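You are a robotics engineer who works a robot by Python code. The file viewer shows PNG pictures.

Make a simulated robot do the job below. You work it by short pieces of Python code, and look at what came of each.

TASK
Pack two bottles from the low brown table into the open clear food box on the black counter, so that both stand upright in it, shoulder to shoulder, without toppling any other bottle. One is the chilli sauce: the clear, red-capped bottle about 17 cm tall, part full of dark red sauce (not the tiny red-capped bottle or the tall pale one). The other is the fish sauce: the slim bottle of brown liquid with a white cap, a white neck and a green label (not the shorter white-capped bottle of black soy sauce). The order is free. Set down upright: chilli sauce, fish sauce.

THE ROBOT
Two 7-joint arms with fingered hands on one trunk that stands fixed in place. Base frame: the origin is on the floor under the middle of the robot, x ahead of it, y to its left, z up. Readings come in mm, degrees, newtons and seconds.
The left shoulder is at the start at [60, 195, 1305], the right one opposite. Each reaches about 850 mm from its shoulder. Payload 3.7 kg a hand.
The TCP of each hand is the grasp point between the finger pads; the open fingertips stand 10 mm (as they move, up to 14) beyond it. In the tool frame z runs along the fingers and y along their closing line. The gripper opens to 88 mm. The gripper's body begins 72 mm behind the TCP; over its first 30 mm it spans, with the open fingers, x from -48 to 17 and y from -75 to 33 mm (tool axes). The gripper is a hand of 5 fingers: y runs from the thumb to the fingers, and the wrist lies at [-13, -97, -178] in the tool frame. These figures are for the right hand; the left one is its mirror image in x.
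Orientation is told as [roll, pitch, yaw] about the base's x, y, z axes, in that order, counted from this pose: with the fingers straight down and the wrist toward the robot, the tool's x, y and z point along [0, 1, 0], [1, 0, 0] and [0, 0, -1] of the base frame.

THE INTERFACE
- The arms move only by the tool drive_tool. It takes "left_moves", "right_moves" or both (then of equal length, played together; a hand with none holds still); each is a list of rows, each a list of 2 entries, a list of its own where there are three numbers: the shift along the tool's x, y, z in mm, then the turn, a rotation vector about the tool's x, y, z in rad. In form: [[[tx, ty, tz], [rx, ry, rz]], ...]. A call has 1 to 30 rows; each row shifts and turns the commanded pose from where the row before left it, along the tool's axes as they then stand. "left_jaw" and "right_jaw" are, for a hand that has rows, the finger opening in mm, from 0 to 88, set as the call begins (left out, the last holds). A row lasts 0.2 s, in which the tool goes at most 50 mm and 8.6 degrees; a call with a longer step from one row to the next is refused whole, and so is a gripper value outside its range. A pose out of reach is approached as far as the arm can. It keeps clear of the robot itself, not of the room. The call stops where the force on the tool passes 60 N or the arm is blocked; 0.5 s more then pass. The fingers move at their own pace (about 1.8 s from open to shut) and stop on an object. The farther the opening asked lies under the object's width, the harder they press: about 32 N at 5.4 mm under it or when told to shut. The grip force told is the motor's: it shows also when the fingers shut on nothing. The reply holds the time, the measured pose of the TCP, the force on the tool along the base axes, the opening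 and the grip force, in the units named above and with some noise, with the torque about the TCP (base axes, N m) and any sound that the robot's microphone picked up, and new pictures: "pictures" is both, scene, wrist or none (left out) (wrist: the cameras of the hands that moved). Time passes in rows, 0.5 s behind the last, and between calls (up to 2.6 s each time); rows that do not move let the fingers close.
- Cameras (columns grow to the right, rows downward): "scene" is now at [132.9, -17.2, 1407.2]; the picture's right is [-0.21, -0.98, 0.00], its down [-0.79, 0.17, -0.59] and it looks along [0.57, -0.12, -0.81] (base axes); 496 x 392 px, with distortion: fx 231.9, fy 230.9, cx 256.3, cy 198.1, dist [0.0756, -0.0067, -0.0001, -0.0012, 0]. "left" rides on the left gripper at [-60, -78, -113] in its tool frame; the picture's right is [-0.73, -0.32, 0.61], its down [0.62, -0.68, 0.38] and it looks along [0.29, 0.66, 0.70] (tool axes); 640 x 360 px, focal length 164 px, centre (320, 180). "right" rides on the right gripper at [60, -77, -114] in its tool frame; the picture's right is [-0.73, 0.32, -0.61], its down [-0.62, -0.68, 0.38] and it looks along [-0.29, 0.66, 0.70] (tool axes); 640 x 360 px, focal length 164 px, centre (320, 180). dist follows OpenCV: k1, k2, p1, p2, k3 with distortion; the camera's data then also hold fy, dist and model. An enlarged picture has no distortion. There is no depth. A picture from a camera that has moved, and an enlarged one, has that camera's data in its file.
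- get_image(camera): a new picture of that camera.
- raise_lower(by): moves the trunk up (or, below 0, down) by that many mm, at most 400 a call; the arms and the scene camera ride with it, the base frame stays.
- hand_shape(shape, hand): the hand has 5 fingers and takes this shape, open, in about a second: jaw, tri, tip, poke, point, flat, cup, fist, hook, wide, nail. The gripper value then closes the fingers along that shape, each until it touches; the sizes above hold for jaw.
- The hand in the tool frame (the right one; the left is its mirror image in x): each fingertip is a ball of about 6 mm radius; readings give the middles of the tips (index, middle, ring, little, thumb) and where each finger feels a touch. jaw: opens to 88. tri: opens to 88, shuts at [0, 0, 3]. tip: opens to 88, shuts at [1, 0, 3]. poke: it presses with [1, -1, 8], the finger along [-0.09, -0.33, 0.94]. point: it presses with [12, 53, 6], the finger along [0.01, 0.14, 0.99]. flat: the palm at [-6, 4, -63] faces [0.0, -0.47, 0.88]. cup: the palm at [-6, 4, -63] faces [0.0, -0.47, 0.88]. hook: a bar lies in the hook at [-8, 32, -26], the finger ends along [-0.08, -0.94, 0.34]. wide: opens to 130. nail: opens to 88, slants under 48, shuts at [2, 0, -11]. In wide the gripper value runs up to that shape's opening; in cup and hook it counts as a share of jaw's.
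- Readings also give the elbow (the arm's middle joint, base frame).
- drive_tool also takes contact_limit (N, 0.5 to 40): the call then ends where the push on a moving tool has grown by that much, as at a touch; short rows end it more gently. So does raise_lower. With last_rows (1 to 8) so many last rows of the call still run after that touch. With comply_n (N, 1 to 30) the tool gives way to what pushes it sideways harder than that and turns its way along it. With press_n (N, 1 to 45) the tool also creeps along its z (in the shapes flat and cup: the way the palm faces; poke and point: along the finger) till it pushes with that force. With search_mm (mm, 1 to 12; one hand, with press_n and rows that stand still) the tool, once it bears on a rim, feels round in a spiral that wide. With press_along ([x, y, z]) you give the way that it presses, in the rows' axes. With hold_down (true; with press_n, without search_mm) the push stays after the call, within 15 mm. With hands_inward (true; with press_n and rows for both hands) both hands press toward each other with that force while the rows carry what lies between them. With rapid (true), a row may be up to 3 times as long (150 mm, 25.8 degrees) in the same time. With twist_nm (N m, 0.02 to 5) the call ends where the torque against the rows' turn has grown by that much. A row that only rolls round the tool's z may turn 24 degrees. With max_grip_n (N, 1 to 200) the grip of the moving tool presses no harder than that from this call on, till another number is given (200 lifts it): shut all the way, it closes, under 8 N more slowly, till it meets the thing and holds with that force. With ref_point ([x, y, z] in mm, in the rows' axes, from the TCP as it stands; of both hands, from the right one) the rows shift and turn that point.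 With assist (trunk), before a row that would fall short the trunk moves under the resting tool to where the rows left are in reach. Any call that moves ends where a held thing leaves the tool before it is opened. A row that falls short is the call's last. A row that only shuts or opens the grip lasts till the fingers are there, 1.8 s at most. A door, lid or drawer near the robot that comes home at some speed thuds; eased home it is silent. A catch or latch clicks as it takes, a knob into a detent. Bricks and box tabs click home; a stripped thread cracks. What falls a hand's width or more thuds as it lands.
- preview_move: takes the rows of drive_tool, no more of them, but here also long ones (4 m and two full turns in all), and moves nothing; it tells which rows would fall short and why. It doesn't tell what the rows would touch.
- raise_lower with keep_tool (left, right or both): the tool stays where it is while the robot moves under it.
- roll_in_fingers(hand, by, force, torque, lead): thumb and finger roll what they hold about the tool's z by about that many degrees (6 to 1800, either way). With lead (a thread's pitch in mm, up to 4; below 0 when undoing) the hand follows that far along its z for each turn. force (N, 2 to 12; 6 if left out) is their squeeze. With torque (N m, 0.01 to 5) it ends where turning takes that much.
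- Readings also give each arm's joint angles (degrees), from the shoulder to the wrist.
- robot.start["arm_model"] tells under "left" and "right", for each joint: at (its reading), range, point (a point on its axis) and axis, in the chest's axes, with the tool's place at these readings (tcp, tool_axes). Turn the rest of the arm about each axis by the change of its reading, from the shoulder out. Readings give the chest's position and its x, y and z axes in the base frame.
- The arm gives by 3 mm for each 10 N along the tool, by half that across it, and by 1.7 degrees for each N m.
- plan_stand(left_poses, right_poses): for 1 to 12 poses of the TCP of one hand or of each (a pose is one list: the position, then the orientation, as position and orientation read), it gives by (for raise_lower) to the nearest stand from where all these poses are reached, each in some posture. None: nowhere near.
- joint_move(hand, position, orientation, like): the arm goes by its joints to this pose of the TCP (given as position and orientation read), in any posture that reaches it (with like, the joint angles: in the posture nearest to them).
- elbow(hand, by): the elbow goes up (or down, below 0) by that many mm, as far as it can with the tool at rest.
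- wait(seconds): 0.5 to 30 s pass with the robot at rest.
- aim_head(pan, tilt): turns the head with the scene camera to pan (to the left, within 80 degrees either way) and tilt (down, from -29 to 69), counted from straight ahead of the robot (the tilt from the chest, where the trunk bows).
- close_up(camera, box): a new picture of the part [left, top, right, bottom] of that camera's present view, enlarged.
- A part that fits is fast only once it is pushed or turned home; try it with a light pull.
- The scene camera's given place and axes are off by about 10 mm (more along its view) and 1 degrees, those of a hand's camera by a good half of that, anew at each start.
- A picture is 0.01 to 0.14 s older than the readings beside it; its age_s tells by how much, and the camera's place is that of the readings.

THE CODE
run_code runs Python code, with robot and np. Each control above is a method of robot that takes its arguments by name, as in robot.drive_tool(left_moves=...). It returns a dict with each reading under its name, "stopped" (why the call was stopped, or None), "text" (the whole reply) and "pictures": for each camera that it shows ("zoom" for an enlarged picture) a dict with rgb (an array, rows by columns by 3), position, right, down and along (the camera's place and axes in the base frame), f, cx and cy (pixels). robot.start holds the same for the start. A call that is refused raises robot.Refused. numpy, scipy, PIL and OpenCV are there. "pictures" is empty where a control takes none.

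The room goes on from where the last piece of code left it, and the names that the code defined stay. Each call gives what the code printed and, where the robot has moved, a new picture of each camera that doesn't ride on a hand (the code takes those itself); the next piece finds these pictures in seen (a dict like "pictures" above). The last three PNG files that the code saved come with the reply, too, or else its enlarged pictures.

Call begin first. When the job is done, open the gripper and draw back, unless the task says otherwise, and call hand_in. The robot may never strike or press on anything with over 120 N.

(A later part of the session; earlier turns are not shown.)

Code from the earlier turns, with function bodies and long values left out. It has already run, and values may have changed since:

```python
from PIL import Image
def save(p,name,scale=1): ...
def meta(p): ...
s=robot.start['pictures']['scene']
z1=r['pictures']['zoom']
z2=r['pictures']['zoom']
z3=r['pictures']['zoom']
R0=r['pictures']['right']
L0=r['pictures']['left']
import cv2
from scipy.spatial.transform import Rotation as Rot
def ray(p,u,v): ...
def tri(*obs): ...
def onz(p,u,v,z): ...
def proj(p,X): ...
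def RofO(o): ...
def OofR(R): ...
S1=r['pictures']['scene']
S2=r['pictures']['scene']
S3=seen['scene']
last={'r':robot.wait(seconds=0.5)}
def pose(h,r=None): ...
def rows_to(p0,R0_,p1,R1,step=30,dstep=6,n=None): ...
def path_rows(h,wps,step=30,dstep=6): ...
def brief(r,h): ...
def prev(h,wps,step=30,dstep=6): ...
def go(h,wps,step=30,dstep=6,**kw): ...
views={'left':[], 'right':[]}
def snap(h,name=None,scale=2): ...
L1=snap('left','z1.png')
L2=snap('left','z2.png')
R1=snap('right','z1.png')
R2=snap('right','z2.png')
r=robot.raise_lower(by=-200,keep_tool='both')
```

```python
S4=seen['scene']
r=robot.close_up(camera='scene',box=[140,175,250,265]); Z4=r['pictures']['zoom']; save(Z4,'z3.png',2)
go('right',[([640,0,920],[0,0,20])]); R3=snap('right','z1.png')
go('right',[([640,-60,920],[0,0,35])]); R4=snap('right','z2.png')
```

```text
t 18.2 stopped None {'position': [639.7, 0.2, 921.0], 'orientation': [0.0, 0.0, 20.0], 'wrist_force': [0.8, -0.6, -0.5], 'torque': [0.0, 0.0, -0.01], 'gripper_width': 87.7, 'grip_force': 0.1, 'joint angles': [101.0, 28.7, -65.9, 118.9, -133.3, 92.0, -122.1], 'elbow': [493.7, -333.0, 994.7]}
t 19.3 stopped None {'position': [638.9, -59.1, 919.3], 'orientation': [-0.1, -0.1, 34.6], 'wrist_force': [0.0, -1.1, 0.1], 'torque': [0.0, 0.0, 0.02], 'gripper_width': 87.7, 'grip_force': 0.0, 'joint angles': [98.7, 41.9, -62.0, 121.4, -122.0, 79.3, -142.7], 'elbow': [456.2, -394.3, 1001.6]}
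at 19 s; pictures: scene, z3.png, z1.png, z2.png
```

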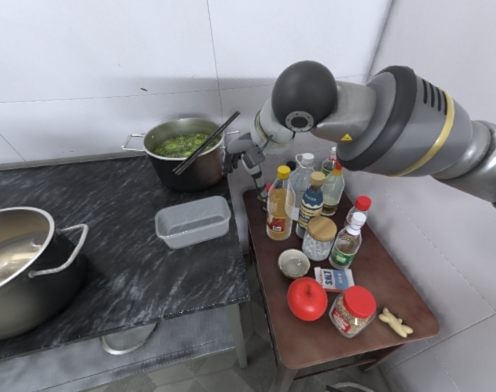

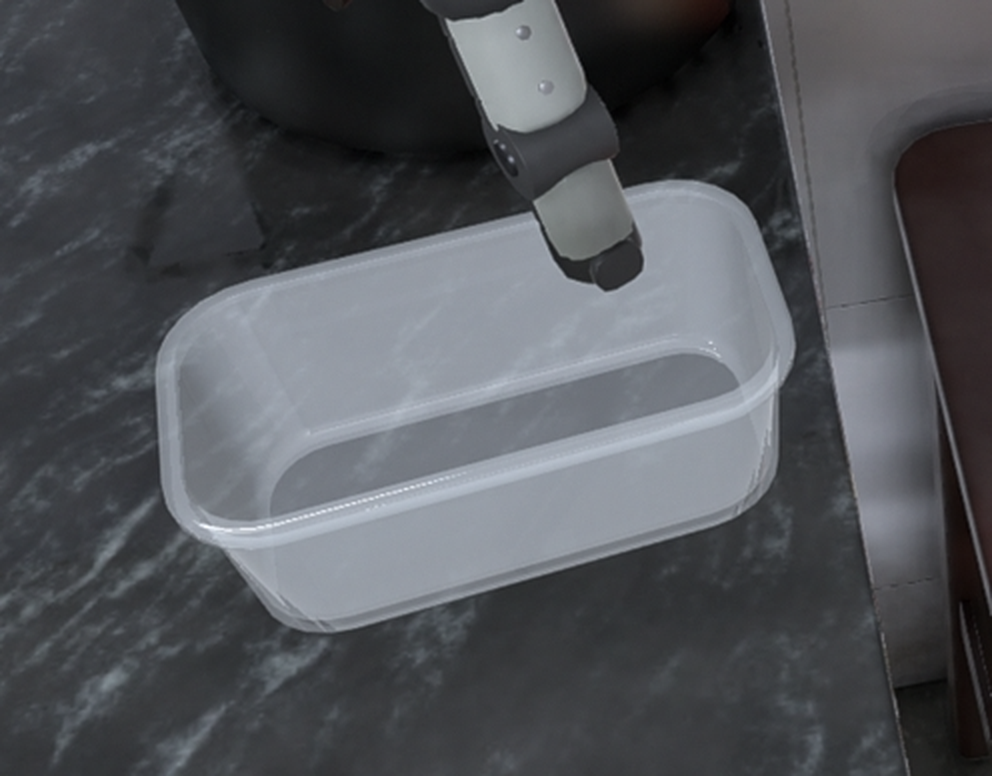

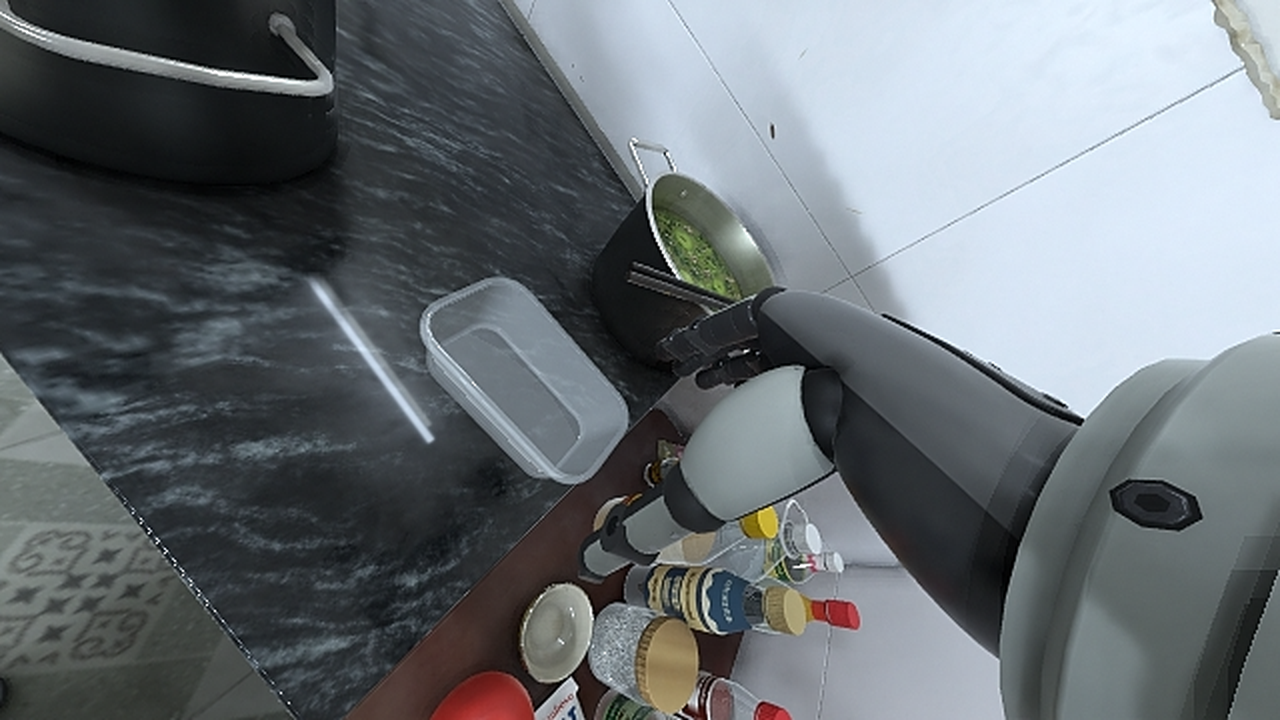

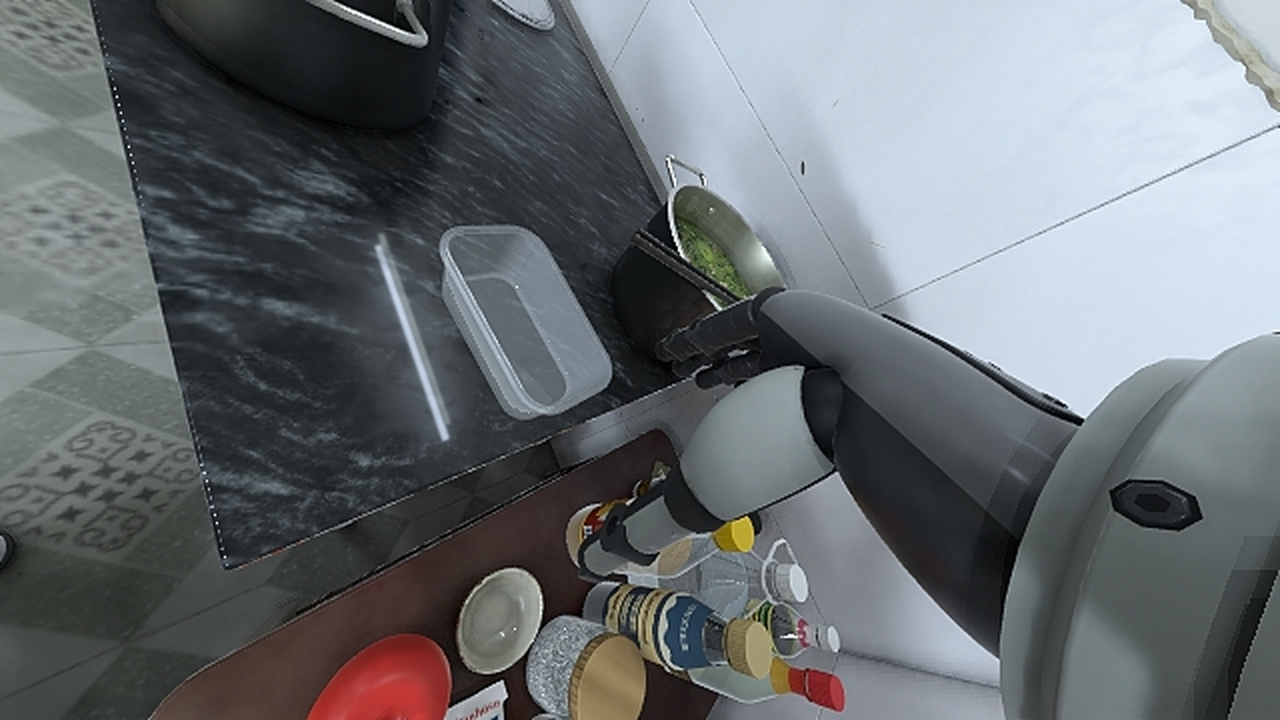

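```python
from scipy.optimize import least_squares
from scipy.sparse import lil_matrix
S5=seen['scene']
def CR(p):
    M=np.array([p['right'],p['down'],p['along']],float).T
    U,_,Vt=np.linalg.svd(M); return U@Vt
mount={'left':np.zeros(6),'right':np.zeros(6),'scene':np.zeros(6)}
def cam(p,m=None):
    m=mount[p['cam']] if m is None else m
    R=CR(p); return np.array(p['position'],float)+R@m[:3], R@Rot.from_rotvec(np.radians(m[3:])).as_matrix()
def projN(p,X,m=None):
    o,R=cam(p,m); c=(np.atleast_2d(X)-o)@R
    z=np.where(c[:,2]>1e-3,c[:,2],np.nan)
    x=c[:,0]/z;y=c[:,1]/z
    if p.get('dist') is not None:
        k1,k2,p1,p2,k3=p['dist']; r2=x*x+y*y; g=1+k1*r2+k2*r2**2+k3*r2**3
        bad=r2>3
        x,y=x*g+2*p1*x*y+p2*(r2+2*x*x), y*g+p1*(r2+2*y*y)+2*p2*x*y
        x[bad]=np.nan
    return np.stack([p['cx']+p['f']*x,p['cy']+p.get('fy',p['f'])*y],1)
def ray(p,u,v):
    f=p['f']; fy=p.get('fy',f)
    if p.get('dist') is not None:
        K=np.array([[f,0,p['cx']],[0,fy,p['cy']],[0,0,1.]])
        x,y=cv2.undistortPoints(np.array([[[u,v]]],float),K,np.array(p['dist'],float))[0,0]
    else: x=(u-p['cx'])/f; y=(v-p['cy'])/fy
    o,R=cam(p); d=R@np.array([x,y,1]); return o,d/np.linalg.norm(d)
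for h in views:
    for p in views[h]: p['cam']=h
for p in (s,z1,z2,z3,S1,S2,S3,S4,S5,Z4): p['cam']='scene'
def snap(h,name=None,scale=2):
    r=robot.get_image(camera=h); p=r['pictures'][h]; p['cam']=h
    if h!='scene': p['tool']=pose(h); views[h].append(p)
    if name: save(p,name,scale)
    return p
def zoom(h,box,name=None,scale=1):
    r=robot.close_up(camera=h,box=[int(b) for b in box]); p=r['pictures']['zoom']; p['cam']=h
    if name: save(p,name,scale)
    return p
def ortho(p,z,xr,yr,res):
    xs=np.arange(xr[1],xr[0],-res); ys=np.arange(yr[1],yr[0],-res)
    Y,X=np.meshgrid(ys,xs); P=np.stack([X.ravel(),Y.ravel(),np.full(X.size,z)],1)
    uv=np.nan_to_num(projN(p,P),nan=-99).astype('float32').reshape(*X.shape,2)
    return cv2.remap(np.asarray(p['rgb']),uv[...,0],uv[...,1],cv2.INTER_CUBIC),uv
ims=[ortho(p,755,(450,850),(-100,300),1)[0] for p in (R1,R2,R3,R4,L0,L1,L2,S5)]
Image.fromarray(np.vstack([np.hstack(ims[:4]),np.hstack(ims[4:])])).save('z1.png')
ims=[ortho(p,550,(380,1000),(-560,-60),1.25)[0] for p in (R0,R1,R2,R4,L0,L1,L2,S5)]
Image.fromarray(np.vstack([np.hstack(ims[:4]),np.hstack(ims[4:])])).save('z2.png')
```

```text
at 19 s; pictures: z1.png, z2.png
```

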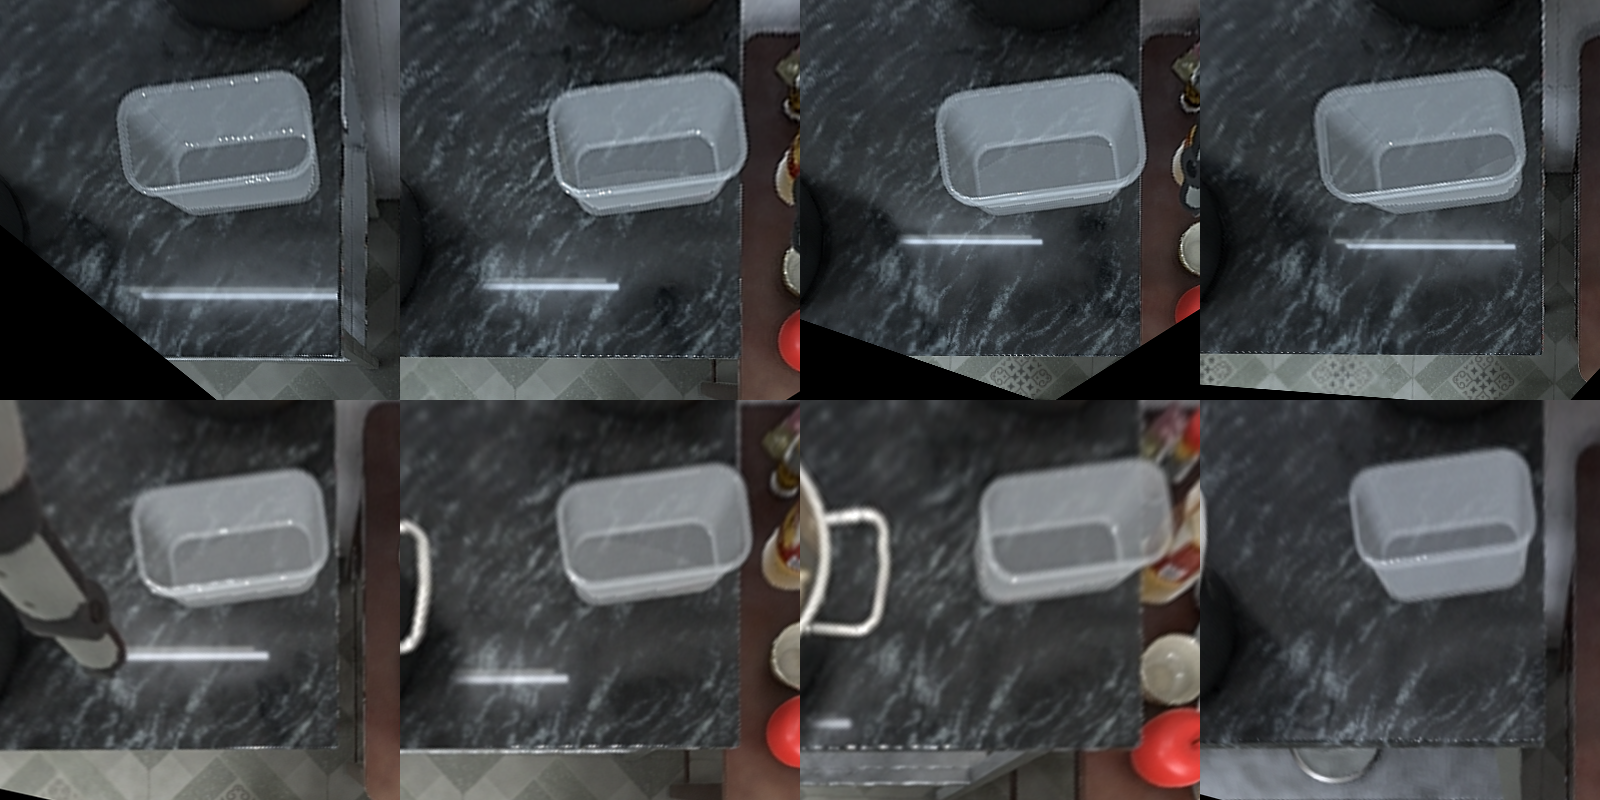

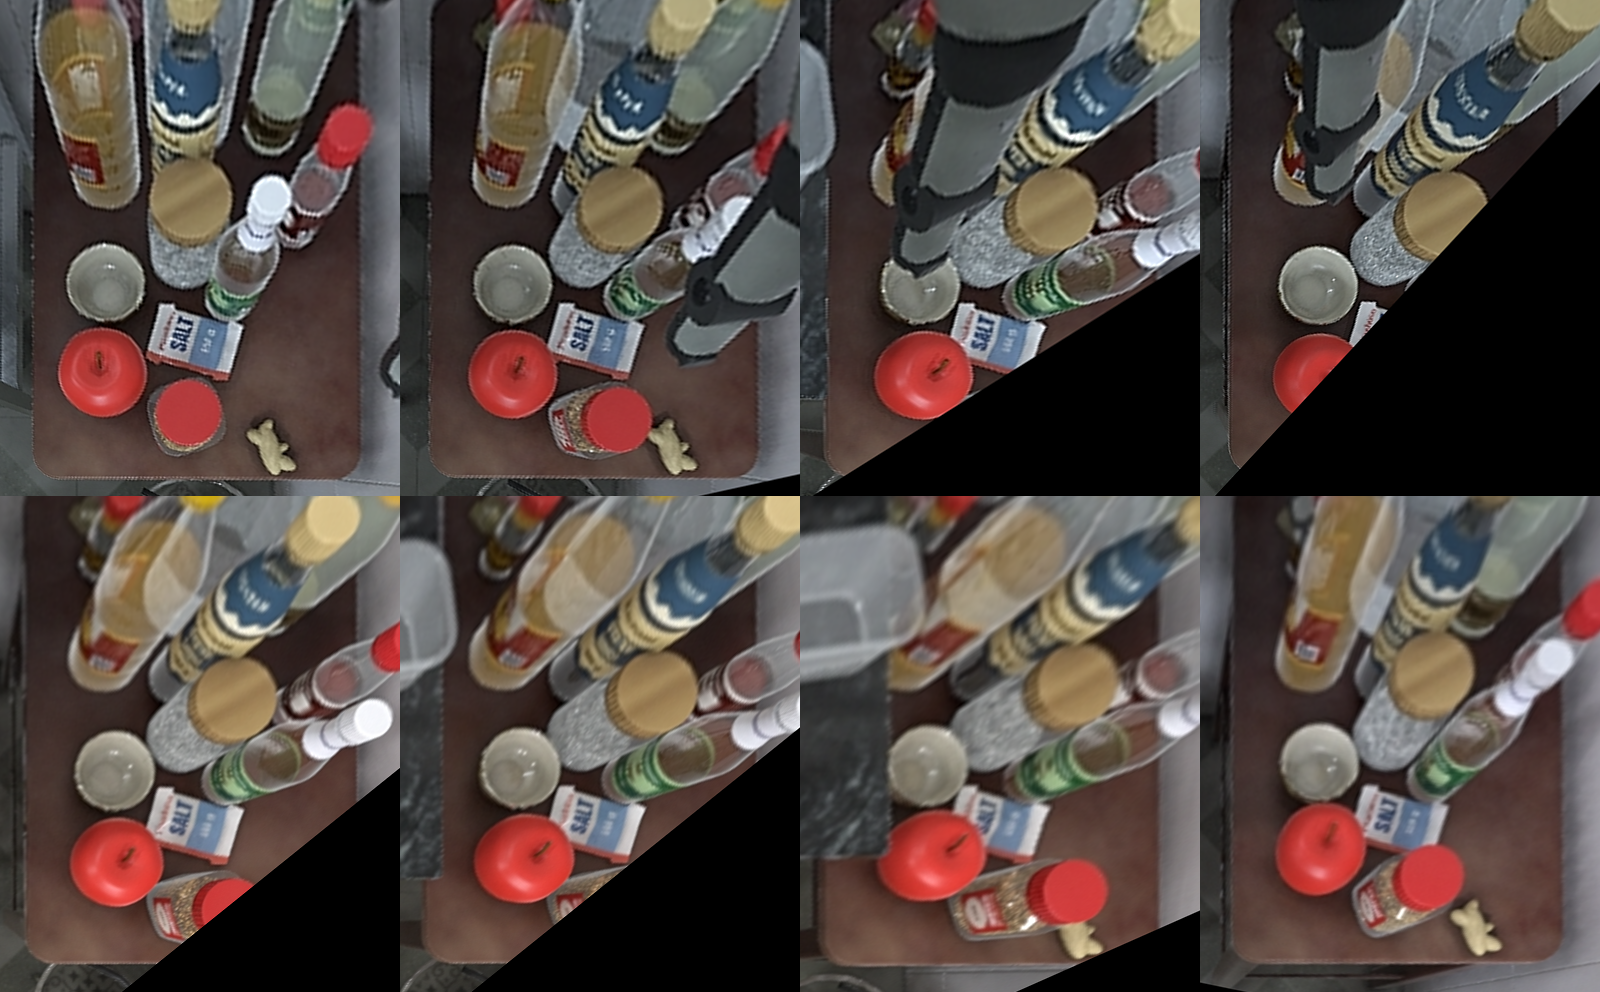

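```python
def prep(im):
    g=cv2.cvtColor(im,cv2.COLOR_RGB2GRAY).astype('float32')
    return cv2.GaussianBlur(g,(0,0),1.2)-cv2.GaussianBlur(g,(0,0),7)
def matches(pics,z,xr,yr,res,W=18,S=14,stride=18,thr=0.7,ok=None):
    O=[ortho(p,z,xr,yr,res) for p in pics]; G=[prep(o[0]) for o in O]; out=[]
    V=[(o[1][...,0]>2)&(o[1][...,0]<p['rgb'].shape[1]-3)&(o[1][...,1]>2)&(o[1][...,1]<p['rgb'].shape[0]-3) for o,p in zip(O,pics)]
    H,Wd=G[0].shape
    for a in range(len(pics)):
        for b in range(a+1,len(pics)):
            for i in range(W+S,H-W-S-1,stride):
                for j in range(W+S,Wd-W-S-1,stride):
                    if ok and not ok(xr[1]-i*res,yr[1]-j*res): continue
                    if not V[a][i-W:i+W+1:W,j-W:j+W+1:W].all() or not V[b][i-W:i+W+1:W,j-W:j+W+1:W].all(): continue
                    T=G[a][i-W:i+W+1,j-W:j+W+1]
                    if T.std()<1.5: continue
                    m=cv2.matchTemplate(G[b][i-W-S:i+W+S+1,j-W-S:j+W+S+1],T,cv2.TM_CCOEFF_NORMED)
                    _,mx,_,(x,y)=cv2.minMaxLoc(m)
                    if mx<thr or x in(0,2*S) or y in (0,2*S): continue
                    mm=m.copy(); mm[max(0,y-4):y+5,max(0,x-4):x+5]=-1
                    if mm.max()>mx-0.12: continue
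                    dx=0.5*(m[y,x-1]-m[y,x+1])/(m[y,x-1]-2*mx+m[y,x+1]); dy=0.5*(m[y-1,x]-m[y+1,x])/(m[y-1,x]-2*mx+m[y+1,x])
                    Pa=[xr[1]-i*res,yr[1]-j*res,z]; Pb=[xr[1]-(i+y+dy-S)*res,yr[1]-(j+x+dx-S)*res,z]
                    oa,Ra=cam(pics[a]); ob,Rb=cam(pics[b])
                    out.append((a,b,(Pa-oa)@Ra,(Pb-ob)@Rb))
    return out
def calib(pics):
    global zc
    okc=lambda x,y: not(615<x<800 and -60<y<200) and not (y>200 and 450<x<700)
    Mc=matches(pics,zc,(480,1000),(-60,420),1.25,ok=okc,thr=0.65)
    Mf=matches(pics,0,(100,900),(-150,900),3,thr=0.75)
    print(len(Mc),len(Mf))
    M=Mc+Mf; A=np.array([m[0] for m in M]);Bi=np.array([m[1] for m in M]); da=np.array([m[2] for m in M]); db=np.array([m[3] for m in M]); fl=np.arange(len(M))>=len(Mc)
    names=['left','right','scene']; n=len(pics)
    def res(x):
        os_=[];Rs=[]
        for k,p in enumerate(pics):
            i=names.index(p['cam']); o,R=cam(p,x[6*i:6*i+6]+x[19+6*k:25+6*k]); os_.append(o);Rs.append(R)
        os_=np.array(os_);Rs=np.array(Rs); z=np.where(fl,0,x[18])
        def bp(I,d):
            w=np.einsum('nij,nj->ni',Rs[I],d); t=(z-os_[I,2])/w[:,2]; return os_[I]+w*t[:,None], np.linalg.norm(w,axis=1)*t
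        Pa,la=bp(A,da);Pb,lb=bp(Bi,db)
        e=((Pa-Pb)[:,:2]/((la+lb)/2*0.002)[:,None]).ravel()
        e=np.sign(e)*np.sqrt(np.log1p(e*e))*0.6
        pr=np.concatenate([x[:12]/np.tile([3.5,3.5,3.5,.4,.4,.4],2),x[12:18]/[6,6,10,.7,.7,.7],x[19:]/np.tile([.4,.4,.4,.08,.08,.08],n)])
        return np.concatenate([e,pr])
    x0=np.concatenate([mount[k] for k in names]+[[zc],np.zeros(6*n)])
    sol=least_squares(res,x0,max_nfev=60); x=sol.x
    sd=np.sqrt(np.diag(np.linalg.inv(sol.jac.T@sol.jac)))
    for i,k in enumerate(names): mount[k]=x[6*i:6*i+6]; print(k,np.round(mount[k],2),np.round(sd[6*i:6*i+6],2))
    zc=x[18]; print('zc',zc,sd[18],'med res',np.median(np.abs(sol.fun[:2*len(M)]))); print(np.bincount(np.r_[A,Bi],minlength=n)); print(np.round(x[19:].reshape(-1,6),2))
zc=755.
import time; t=time.time()
pics=views['right']+views['left']+[s,S2,S3,S5]
calib(pics); calib(pics); print(time.time()-t)
```

```text
4204 997
left [ 3.4   1.32  4.57 -0.38  0.34  0.56] [1.07 0.81 0.98 0.06 0.06 0.07]
right [-1.71 -2.05  6.68  0.18 -0.12 -0.02] [1.   0.88 0.93 0.06 0.06 0.07]
scene [  2.79   8.94 -13.09  -0.08  -0.61   0.48] [0.78 1.22 1.23 0.06 0.06 0.07]
zc 749.5088211812422 1.1051287808398678 med res 0.1341727132061054
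[ 214  774 1164  964  939  685 1125 1121  738  693  425  623  937]
[[ 0.27 -0.21  0.13 -0.03  0.06 -0.04]
 [ 0.09  0.03 -0.76  0.07 -0.06 -0.01]
 [ 0.58 -0.33  0.73 -0.05 -0.07  0.04]
 [-0.23  0.17  0.04 -0.02  0.03  0.  ]
 [-0.74  0.32 -0.04  0.03  0.05 -0.  ]
 [ 0.5  -0.51  0.15  0.02  0.03  0.  ]
 [-0.62  0.59 -0.06 -0.02  0.03  0.01]
 [-0.36  0.15 -0.17 -0.03 -0.06 -0.02]
 [ 0.53 -0.21  0.13  0.01  0.01  0.03]
 [-0.02 -0.   -0.16 -0.02  0.01 -0.02]
 [ 0.03  0.    0.12  0.04  0.01 -0.  ]
 [ 0.06  0.09 -0.05  0.   -0.    0.01]
 [-0.06 -0.05  0.06 -0.02 -0.02  0.01]]
4458 1033
left [ 3.46  1.63  4.63 -0.38  0.35  0.55] [1.05 0.8  0.97 0.06 0.06 0.06]
right [-1.97 -2.06  6.81  0.17 -0.13 -0.03] [0.99 0.86 0.92 0.06 0.06 0.07]
scene [  2.52   9.11 -12.89  -0.09  -0.6    0.48] [0.75 1.21 1.22 0.06 0.06 0.07]
zc 749.273536829764 1.0982090648136407 med res 0.12754816556499404
[ 205  840 1177 1013  971  728 1194 1161  770  711  537  655 1020]
[[ 0.24 -0.23  0.12 -0.04  0.06 -0.03]
 [ 0.06 -0.01 -0.62  0.08 -0.06 -0.01]
 [ 0.58 -0.29  0.73 -0.05 -0.07  0.04]
 [-0.12  0.18 -0.03 -0.02  0.01  0.  ]
 [-0.79  0.32 -0.11  0.03  0.06 -0.  ]
 [ 0.49 -0.64  0.14  0.01  0.03  0.  ]
 [-0.59  0.66  0.02 -0.01  0.02  0.01]
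 [-0.36  0.21 -0.15 -0.02 -0.05 -0.02]
 [ 0.51 -0.2   0.05  0.01  0.02  0.02]
 [-0.04  0.   -0.15 -0.02  0.01 -0.01]
 [ 0.03 -0.04  0.1   0.04  0.    0.  ]
 [ 0.05  0.11 -0.1   0.    0.    0.01]
 [-0.03 -0.03  0.12 -0.02 -0.02  0.01]]
143.20525002479553
at 19 s; pictures: none, as the robot has not moved
```

```python
print('fish',tri((z3,251,146),(R0,286,199.5),(L0,585,82.5),(R2,362,351),(L2,521,22)))
print('chilli',tri((z3,298.5,82.5),(R0,312,198),(L0,558,56.5),(R2,377,331),(L2,497,21)))
print('oyster',tri((z1,225,90),(R0,296.5,145),(L0,471.5,73)))
print('oil',tri((z1,166,79),(R0,277,110),(L0,422,96)))
print('tallpale',tri((z1,274,51),(R0,334,156),(L0,486,24)))
print('jar',tri((z1,233,180),(R0,265,184),(L0,503,128)))
print('redjar',tri((z1,275,288),(R0,209,254)))
print('corner',tri((S1,145.5,75.5),(R0,512.5,62),(S3,348,39),(R1,533,118)))
print('chop near',tri((R1,217,56),(R3,315,136),(R4,318,120),(L1,364,133),(S5,176,172)))
print('chop far',tri((R1,332,89),(L1,367,48),(S5,238,112)))
print('pot2 handle', tri((R2,226,104),(L2,384,193),(L1,350,246)))
def gridim(p,z,xr,yr,res,step=20):
    im=ortho(p,z,xr,yr,res)[0].copy()
    for x in range(int(np.ceil(xr[0]/step))*step,int(xr[1]),step):
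        i=int(round((xr[1]-x)/res)); im[i,::4]=(255,255,0); cv2.putText(im,str(x),(0,i),0,0.35,(255,255,0))
    for y in range(int(np.ceil(yr[0]/step))*step,int(yr[1]),step):
        j=int(round((yr[1]-y)/res)); im[::4,j]=(255,255,0); cv2.putText(im,str(y),(j,10),0,0.35,(255,255,0))
    return im
for nm,z in (('z1.png',818),('z2.png',750)):
    ims=[gridim(p,z,(601,751),(-59,151),0.4) for p in (R1,R3,R4,L0,L1,Z4)]
    Image.fromarray(np.vstack([np.hstack(ims[:3]),np.hstack(ims[3:])])).save(nm)
```

```text
fish (array([ 635.8, -345. ,  751.5]), [0.7, 2.0, 1.0, 1.8, 1.5])
chilli (array([ 726.3, -426.3,  703.1]), [0.8, 4.0, 1.5, 3.8, 1.2])
oyster (array([ 769.2, -283.3,  787.9]), [1.9, 3.7, 1.8])
oil (array([ 791.4, -190.4,  810.9]), [1.4, 2.5, 1.1])
tallpale (array([ 858.1, -400.6,  778.5]), [0.3, 1.9, 2.2])
jar (array([ 690.6, -288.6,  653.8]), [0.6, 0.4, 0.4])
redjar (array([ 476.4, -286.9,  653.8]), [0.2, 0.2])
corner (array([1047.4, -540.1, 1212.7]), [0.4, 1.3, 1.6, 1.4])
chop near (array([754.1,  78.7, 877.3]), [0.9, 1.7, 1.7, 0.7, 1.4])
chop far (array([1027.7, -105.4,  875.5]), [1.6, 1.7, 1.0])
pot2 handle (array([578. , 225.7, 889.3]), [48.4, 26.0, 23.3])
at 19 s; pictures: z1.png, z2.png
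```

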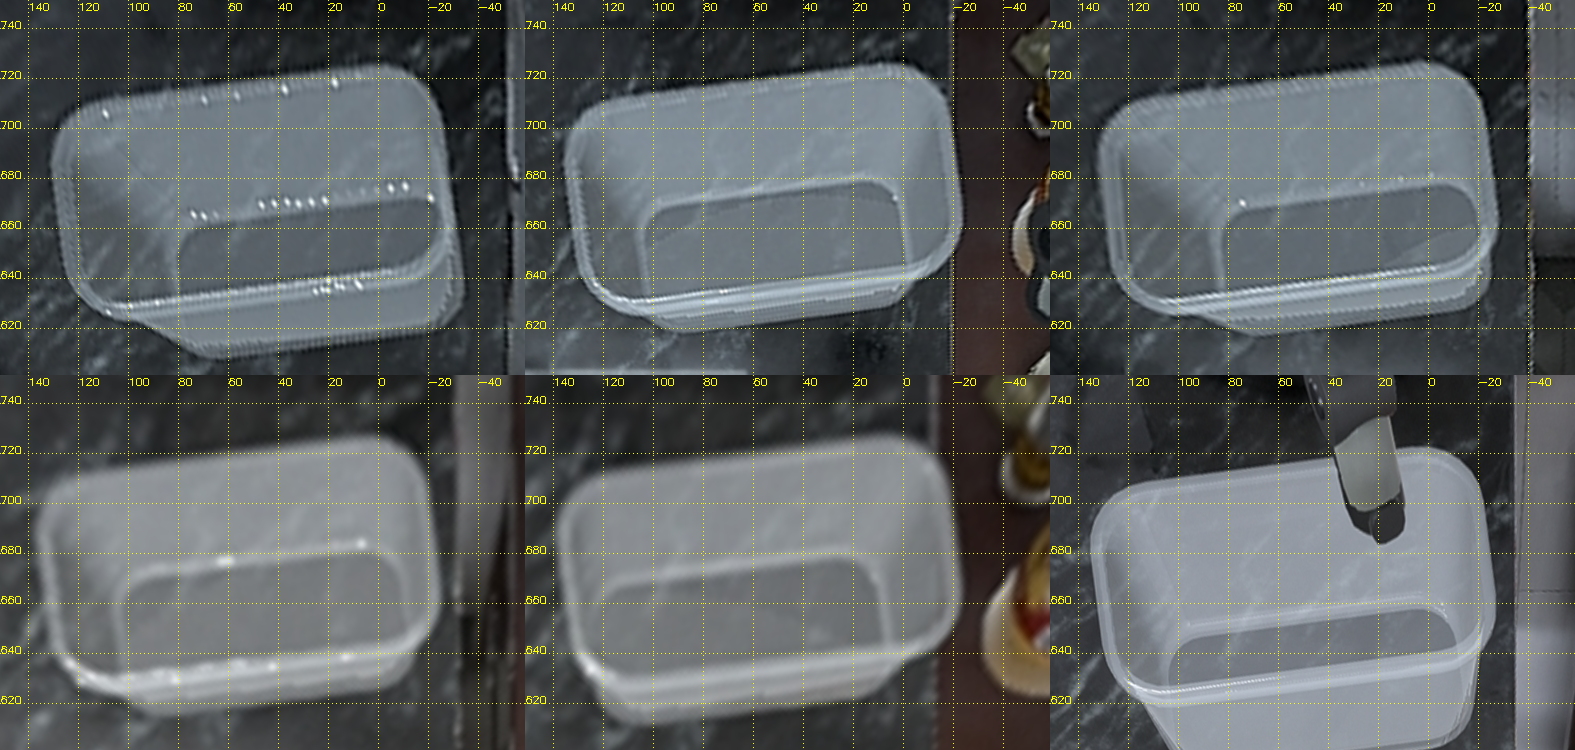

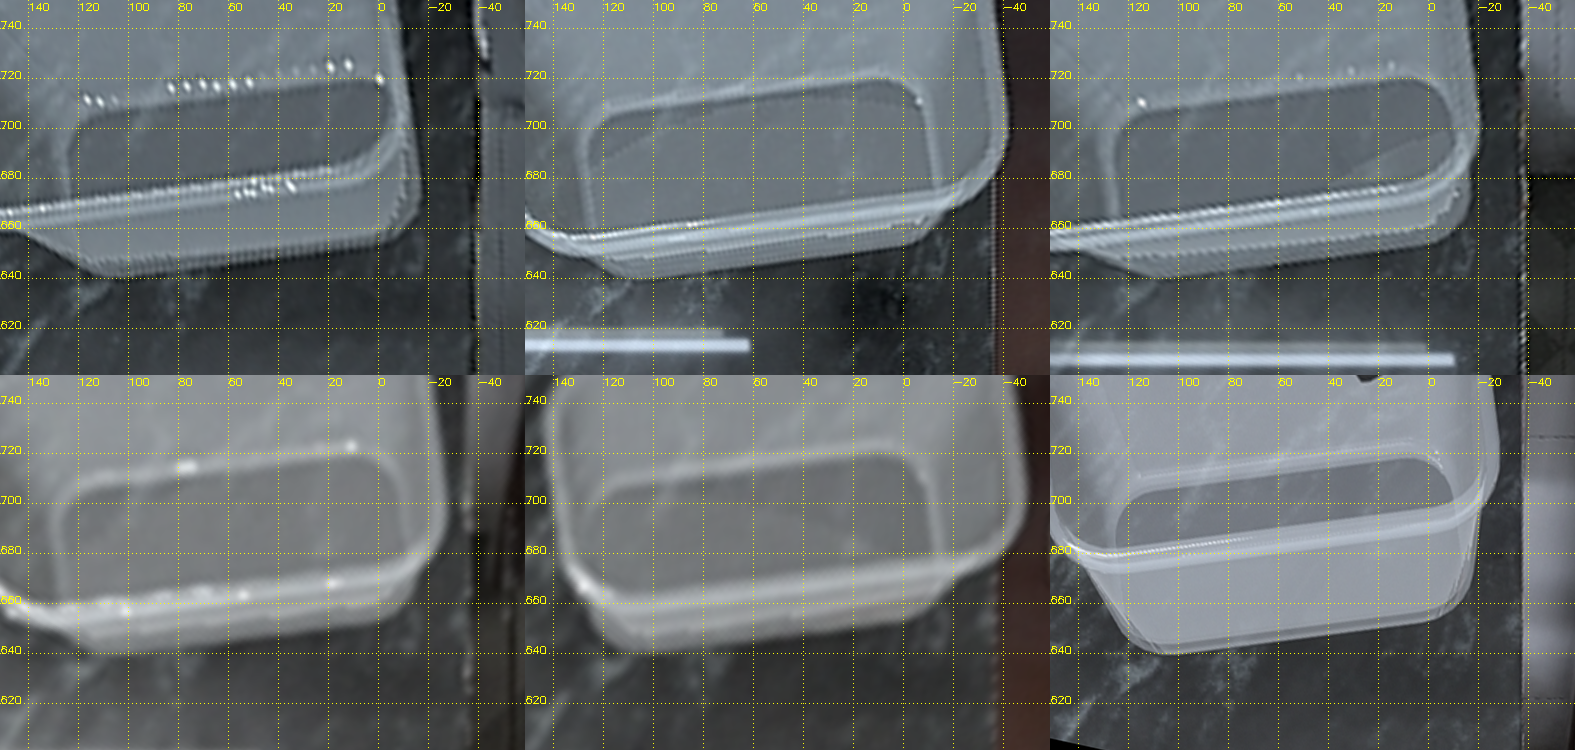

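```python
def rrect(c,ang,L,W,r,z):
    u=np.array([-np.sin(np.radians(ang)),np.cos(np.radians(ang))]); v=np.array([u[1],-u[0]]); P=[]
    for k,(a,b) in enumerate(((1,1),(-1,1),(-1,-1),(1,-1))):
        for t in np.linspace(k*np.pi/2,(k+1)*np.pi/2,8):
            q=np.array(c)+u*(a*(L/2-r)+r*np.cos(t))+v*(b*(W/2-r)+r*np.sin(t)); P.append([q[0],q[1],z])
    P.append(P[0]); return np.array(P)
def circ(c,r,z): 
    t=np.linspace(0,2*np.pi,48); return np.stack([c[0]+r*np.cos(t),c[1]+r*np.sin(t),np.full(48,float(z))],1)
def over(p,curves,size=(520,390),pad=1.3,cols=((255,0,0),(0,255,0),(0,200,255),(255,255,0),(255,0,255))):
    uv=[projN(p,c) for c in curves]; a=np.vstack(uv); lo=np.nanmin(a,0);hi=np.nanmax(a,0); c=(lo+hi)/2
    k=min(size[0]/((hi-lo)[0]*pad),size[1]/((hi-lo)[1]*pad))
    M=np.array([[k,0,size[0]/2-k*c[0]],[0,k,size[1]/2-k*c[1]]])
    im=cv2.warpAffine(np.asarray(p['rgb']),M,size,flags=cv2.INTER_CUBIC)
    for i,q in enumerate(uv):
        q=q*k+M[:,2]; cv2.polylines(im,[np.int32(q*16)],False,cols[i%len(cols)],1,cv2.LINE_AA,4)
    return im
def sheet(ims,name,nc=3):
    ims=list(ims)
    while len(ims)%nc: ims.append(np.zeros_like(ims[0]))
    Image.fromarray(np.vstack([np.hstack(ims[i:i+nc]) for i in range(0,len(ims),nc)])).save(name)
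BC=np.array([680.5,56.]); BA=7.7
boxc=[rrect(BC,BA,160,88,22,809),rrect(BC,BA,141,69,15,750)]
sheet([over(p,boxc) for p in (R1,R3,R4,L0,L1,Z4)],'z1.png')
AM=robot.start['arm_model']
def fk(h,q,chest):
    m=AM[h]; R=np.eye(3); t=np.zeros(3); pts=[]
    for i in range(7):
        a=np.array(m['axis'][i]); a=a/np.linalg.norm(a); p=np.array(m['point'][i]); pts.append(R@p+t)
        Ri=Rot.from_rotvec(a*np.radians(q[i]-m['at'][i])).as_matrix(); t=R@(p-Ri@p)+t; R=R@Ri
    cp,cR=chest
    return cR@(R@np.array(m['tcp'])+t)+cp, cR@R@np.array(m['tool_axes']).T, np.array(pts)@cR.T+cp
def chest(r=None):
    r=r or last['r']; return np.array(r['chest position']),np.array(r['chest axes']).T
r=last['r']; print(np.round(fk('right',r['right_joint angles'],chest())[0]),np.round(fk('right',r['right_joint angles'],chest())[2]), r['right_position'],r['right_elbow'])
def family(h,P,o,ch,q0,ezs):
    R=RofO(o); rng=np.array(AM[h]['range']); out=[]
    for ez in ezs:
        def res(q):
            p,Rq,pts=fk(h,q,ch); return np.r_[p-P,300*Rot.from_matrix(R.T@Rq).as_rotvec(),0.05*(pts[3][2]-ez)]
        so=least_squares(res,np.clip(q0,rng[:,0]+.1,rng[:,1]-.1),bounds=(rng[:,0],rng[:,1])); pts=fk(h,so.x,ch)[2]
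        print('  err %.1f'%np.linalg.norm(so.fun[:6]),'q',np.round(so.x),'elbow',np.round(pts[3]),'wrist',np.round(pts[5]))
np.set_printoptions(suppress=True,linewidth=170)
for P,o in (([726,-426,690],[0,0,0]),([726,-426,690],[0,0,-25]),([726,-426,900],[0,0,-25]),([636,-345,740],[0,0,-25]),([636,-345,950],[0,0,-25]),([680,56,1020],[0,0,20]),([680,56,945],[0,0,20])):
    print(P,o); family('right',np.array(P),o,chest(),r['right_joint angles'],(1000,900,800))
```

```text
[640. -60. 919.] [[ 208. -125. 1096.]
 [ 208. -195. 1096.]
 [ 276. -262. 1066.]
 [ 456. -398. 1003.]
 [ 511. -315. 1030.]
 [ 567. -125. 1097.]
 [ 594. -107. 1053.]] [638.9, -59.1, 919.3] [456.2, -394.3, 1001.6]
[726, -426, 690] [0, 0, 0]
  err 0.0 q [  87.   64.  -80.   77. -118.   31. -153.] elbow [ 353. -480. 1000.] wrist [ 629. -439.  868.]
  err 0.0 q [  57.   51.  -27.   77. -129.   49. -172.] elbow [ 323. -446.  908.] wrist [ 629. -438.  868.]
  err 0.6 q [  57.   51.  -26.   77. -130.   49. -172.] elbow [ 323. -445.  907.] wrist [ 629. -438.  868.]
[726, -426, 690] [0, 0, -25]
  err 0.0 q [  90.   62.  -84.   82. -141.   45. -110.] elbow [ 365. -474. 1000.] wrist [ 633. -396.  868.]
  err 0.0 q [  57.   49.  -29.   82. -151.   59. -135.] elbow [ 329. -437.  900.] wrist [ 633. -396.  868.]
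  err 0.1 q [  51.   31.   -1.   82. -164.   67. -156.] elbow [ 328. -365.  834.] wrist [ 633. -396.  868.]
[726, -426, 900] [0, 0, -25]
  err 0.0 q [  79.   63.  -36.   97. -134.   80. -134.] elbow [ 347. -483. 1000.] wrist [ 633. -396. 1078.]
  err 0.0 q [  67.   39.   -1.   97. -156.   96. -156.] elbow [ 381. -403.  900.] wrist [ 633. -396. 1078.]
  err 0.2 q [  68.   31.    7.   97. -164.   99. -164.] elbow [ 396. -368.  881.] wrist [ 633. -396. 1078.]
[636, -345, 740] [0, 0, -25]
  err 0.0 q [  74.   70.  -66.  114. -151.   66.  -99.] elbow [ 309. -499. 1000.] wrist [ 543. -315.  918.]
  err 0.0 q [  42.   54.  -22.  114. -157.   77. -121.] elbow [ 270. -459.  900.] wrist [ 543. -315.  918.]
  err 0.2 q [  37.   38.   -6.  114. -164.   82. -137.] elbow [ 257. -400.  836.] wrist [ 543. -316.  918.]
[636, -345, 950] [0, 0, -25]
  err 0.0 q [  73.   66.  -25.  123. -131.   99. -120.] elbow [ 325. -493. 1000.] wrist [ 543. -315. 1128.]
  err 0.0 q [  64.   43.   -2.  123. -149.  115. -140.] elbow [ 360. -422.  903.] wrist [ 543. -315. 1128.]
  err 0.5 q [  63.   43.   -2.  123. -149.  115. -140.] elbow [ 360. -421.  902.] wrist [ 543. -316. 1127.]
[680, 56, 1020] [0, 0, 20]
  err 0.0 q [ 102.    7.  -47.  102. -140.  108. -137.] elbow [ 527. -216. 1000.] wrist [ 593.   11. 1198.]
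  err 0.3 q [  94.   -1.  -36.  102. -153.  115. -148.] elbow [ 512. -170.  961.] wrist [ 593.   11. 1198.]
  err 0.7 q [  94.   -1.  -36.  102. -153.  115. -148.] elbow [ 512. -169.  960.] wrist [ 593.   11. 1197.]
[680, 56, 945] [0, 0, 20]
  err 0.0 q [ 103.   16.  -63.  105. -136.   94. -127.] elbow [ 520. -263. 1000.] wrist [ 593.   11. 1123.]
  err 0.0 q [  82.   -2.  -36.  105. -162.  109. -153.] elbow [ 477. -168.  900.] wrist [ 593.   11. 1123.]
  err 0.2 q [  81.   -3.  -35.  105. -164.  110. -155.] elbow [ 473. -161.  896.] wrist [ 593.   11. 1123.]
at 19 s; pictures: z1.png
```

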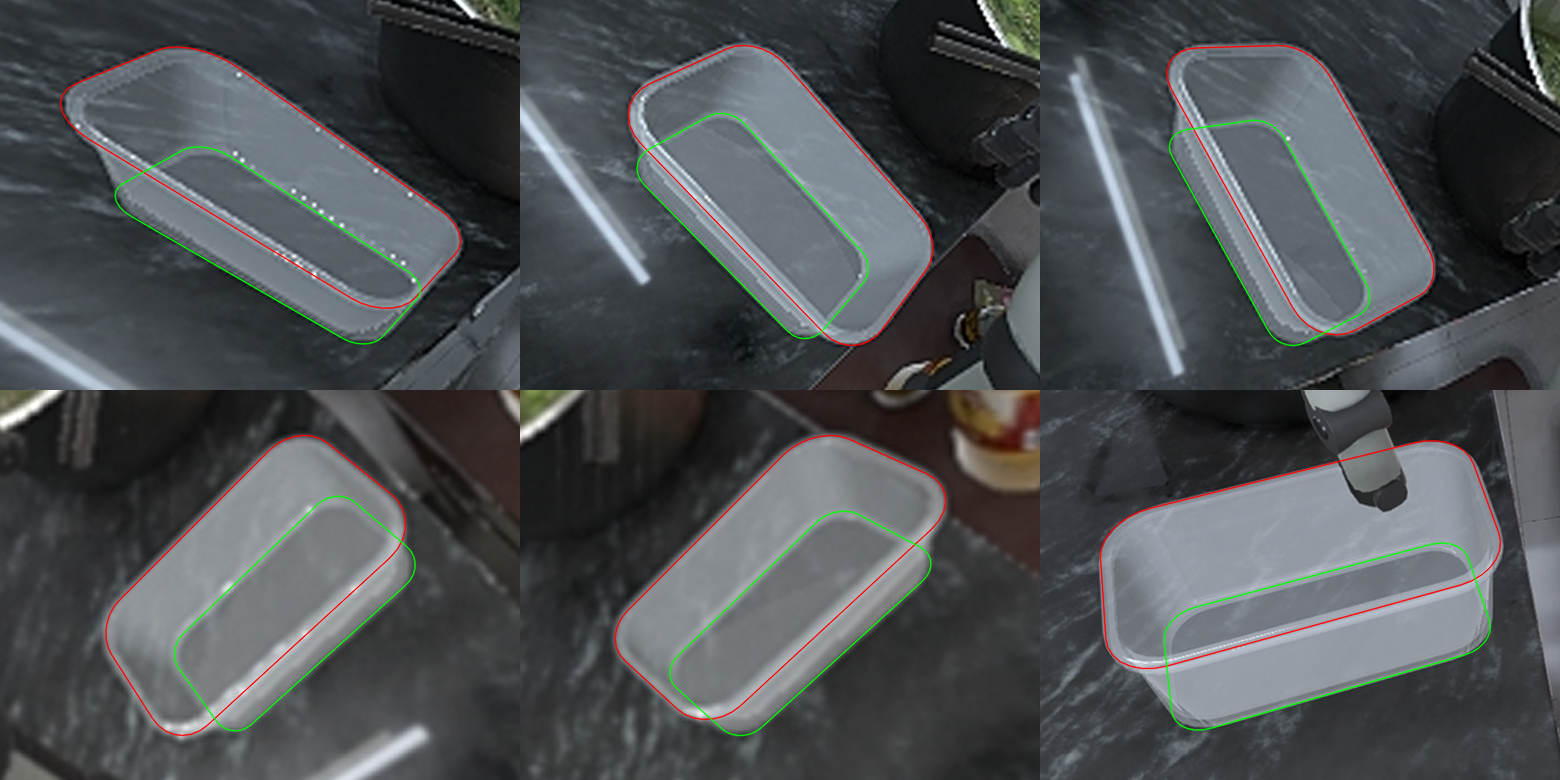

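```python
def elb(by,h='right'):
    r=robot.elbow(hand=h,by=by); last['r']=r; brief(r,h)
go('right',[([640,-70,900],[0,0,0])])
elb(-100)
go('right',[([630,-170,890],[0,0,-15])]); R5=snap('right','z1.png')
```

```text
t 20.9 stopped None {'position': [640.7, -71.6, 900.2], 'orientation': [0.2, 0.2, -0.1], 'wrist_force': [-1.2, -0.1, 0.3], 'torque': [0.02, 0.02, -0.02], 'gripper_width': 87.7, 'grip_force': 0.1, 'joint angles': [97.4, 36.3, -65.4, 123.7, -138.8, 99.3, -107.8], 'elbow': [468.4, -372.3, 987.7]}
t 22.1 stopped None {'position': [640.1, -71.0, 900.1], 'orientation': [0.3, 0.3, 0.0], 'wrist_force': [0.1, -1.1, -0.9], 'torque': [0.01, 0.0, -0.01], 'gripper_width': 87.7, 'grip_force': 0.1, 'joint angles': [76.6, 22.6, -40.8, 123.7, -155.7, 112.5, -129.1], 'elbow': [442.2, -304.3, 887.9]}
t 23.4 stopped None {'position': [631.9, -169.9, 890.2], 'orientation': [0.0, -0.2, -14.9], 'wrist_force': [0.0, -0.5, -0.4], 'torque': [0.01, -0.01, 0.01], 'gripper_width': 87.7, 'grip_force': 0.1, 'joint angles': [84.1, 46.3, -50.9, 129.3, -143.6, 105.4, -107.2], 'elbow': [412.6, -419.5, 955.5]}
at 23 s; pictures: scene, z1.png
```

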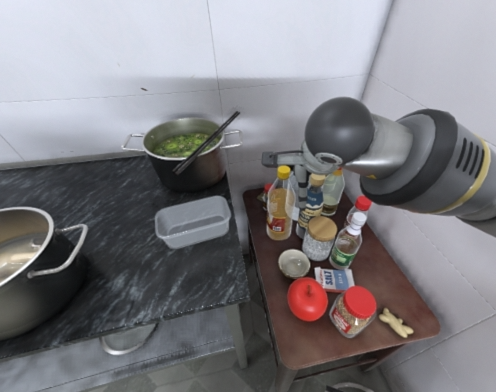

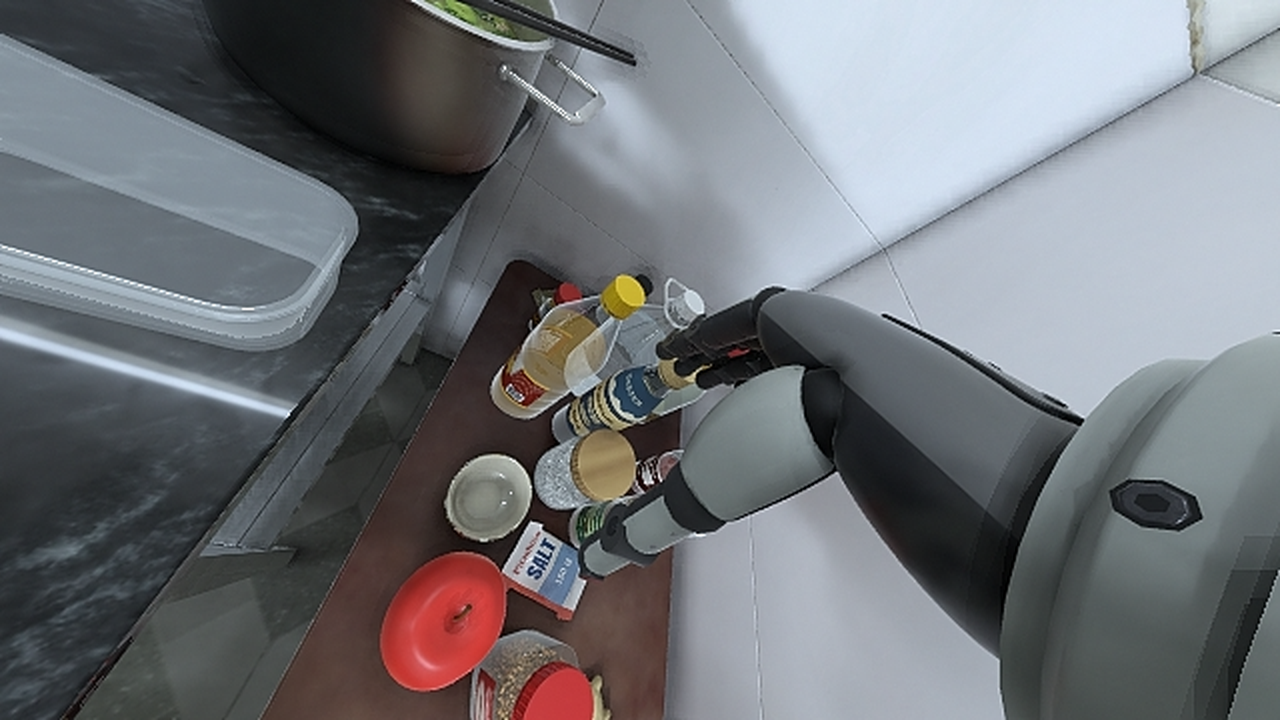

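```python
r=robot.raise_lower(by=120,keep_tool='left'); last['r']=r; brief(r,'right'); brief(r,'left'); print(chest())
q=np.array(r['right_joint angles']); qf=q.copy(); qf[4]+=180; qf[5]*=-1; qf[6]+=180
for P,o in (([632,-170,1010],[0,0,-15]),([600,-130,1030],[0,0,0])):
    family('right',np.array(P),o,chest(),qf,(1050,1000,950))
for t in np.linspace(0,1,9):
    p,R,pts=fk('right',q+(qf-q)*t,chest()); print(np.round(p),np.round(p+R@[60,-77,-114]))
```

```text
t 25.9 stopped None {'position': [630.9, -170.4, 1009.3], 'orientation': [-0.2, 0.0, -14.8], 'wrist_force': [0.1, 0.5, 0.1], 'torque': [0.01, 0.0, 0.01], 'gripper_width': 87.7, 'grip_force': 0.0, 'joint angles': [81.6, 43.9, -70.6, 106.9, -137.2, 88.4, -108.0], 'elbow': [352.9, -406.5, 1143.4]}
t 25.9 stopped None {'position': [451.7, 329.9, 1039.4], 'orientation': [-0.4, -14.9, -25.1], 'wrist_force': [0.3, -0.3, 0.5], 'torque': [0.01, -0.01, 0.0], 'gripper_width': 87.8, 'grip_force': 0.0, 'joint angles': [-3.0, 48.8, 33.9, 134.0, 72.4, -74.5, -5.2], 'elbow': [78.3, 456.5, 1015.9]}
(array([  86.3,   -0.5, 1224.2]), array([[ 0.9816,  0.    ,  0.1909],
       [ 0.    ,  1.    ,  0.    ],
       [-0.1909,  0.    ,  0.9816]]))
  err 0.0 q [  61.   32.  -41.  106.   27. -101.   55.] elbow [ 344. -356. 1050.] wrist [ 535. -157. 1188.]
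  err 0.0 q [  52.   20.  -25.  106.   13. -106.   40.] elbow [ 335. -298. 1000.] wrist [ 535. -157. 1188.]
  err 0.0 q [  46.   -3.   -4.  106.  -12. -106.   13.] elbow [ 321. -176.  966.] wrist [ 535. -157. 1188.]
  err 0.0 q [  61.   32.  -41.  114.   33. -100.   47.] elbow [ 345. -355. 1050.] wrist [ 503. -143. 1208.]
  err 0.0 q [  52.   20.  -26.  114.   21. -107.   33.] elbow [ 335. -297. 1000.] wrist [ 503. -143. 1208.]
  err 0.0 q [  45.   -4.   -6.  114.   -5. -111.    4.] elbow [ 317. -167.  963.] wrist [ 503. -143. 1208.]
[ 629. -171. 1009.] [ 570.  -93. 1123.]
[ 605.  -59. 1025.] [ 573.  -69. 1172.]
[ 587.   16. 1098.] [ 593.  -84. 1210.]
[ 605.   31. 1185.] [ 619. -116. 1209.]
[ 655.   -4. 1236.] [ 628. -137. 1173.]
[ 708.  -62. 1224.] [ 611. -133. 1133.]
[ 729. -116. 1159.] [ 585. -112. 1117.]
[ 702. -152. 1075.] [ 571.  -95. 1122.]
[ 629. -171. 1009.] [ 571.  -93. 1123.]
at 26 s; pictures: scene
```

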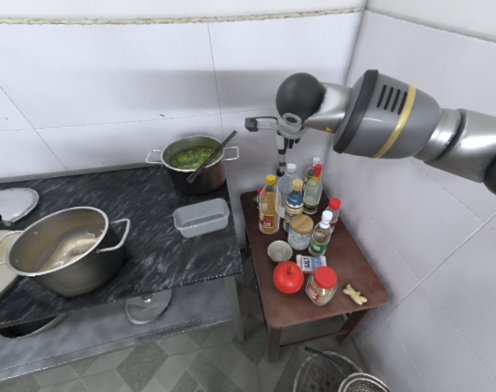

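```python
try:
    r=robot.joint_move(hand='right',position=[632,-170,1010],orientation=[0,0,-15],like=[52,20,-25,106,13,-106,40]); last['r']=r; print(r['text'])
except robot.Refused as e: print('refused',e)
```

```text
t: 30.7
left_position: [451.4, 330.2, 1039.9]
left_orientation: [-0.4, -14.9, -25.1]
left_wrist_force: [-0.9, 0.4, -0.9]
left_torque: [-0.04, 0.01, 0.0]
left_gripper_width: 87.8
left_grip_force: 0.0
left_shape: jaw
left_fingertips: [[-5.2, 49.0, 1.3], [9.5, 50.2, 3.0], [23.2, 50.2, -0.6], [36.1, 48.2, -15.4], [0.3, -50.3, 1.0]]
left_joint angles: [-3.2, 48.7, 33.7, 133.8, 72.3, -74.4, -5.4]
left_elbow: [79.8, 455.9, 1015.1]
right_position: [630.7, -170.0, 1010.5]
right_orientation: [-0.1, -0.1, -14.9]
right_wrist_force: [-0.6, -0.3, 0.2]
right_torque: [0.01, -0.02, -0.02]
right_gripper_width: 87.7
right_grip_force: 0.0
right_shape: jaw
right_fingertips: [[5.5, 48.5, 2.5], [-9.1, 49.5, 3.0], [-23.5, 49.4, -0.1], [-36.5, 48.0, -15.9], [-0.3, -49.6, 1.1]]
right_joint angles: [60.3, 32.1, -40.8, 106.3, 26.3, -100.4, 54.2]
right_elbow: [341.8, -353.4, 1050.3]
trunk travel left (down, up): [-242.0, 174.0]
chest position: [85.9, 0.0, 1225.4]
chest axes: [[0.9824, 0.0, -0.187], [0.0, 1.0, 0.0], [0.187, 0.0, 0.9824]]
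head pan, tilt: [-11.9, 45.0]
at 31 s; pictures: scene
```

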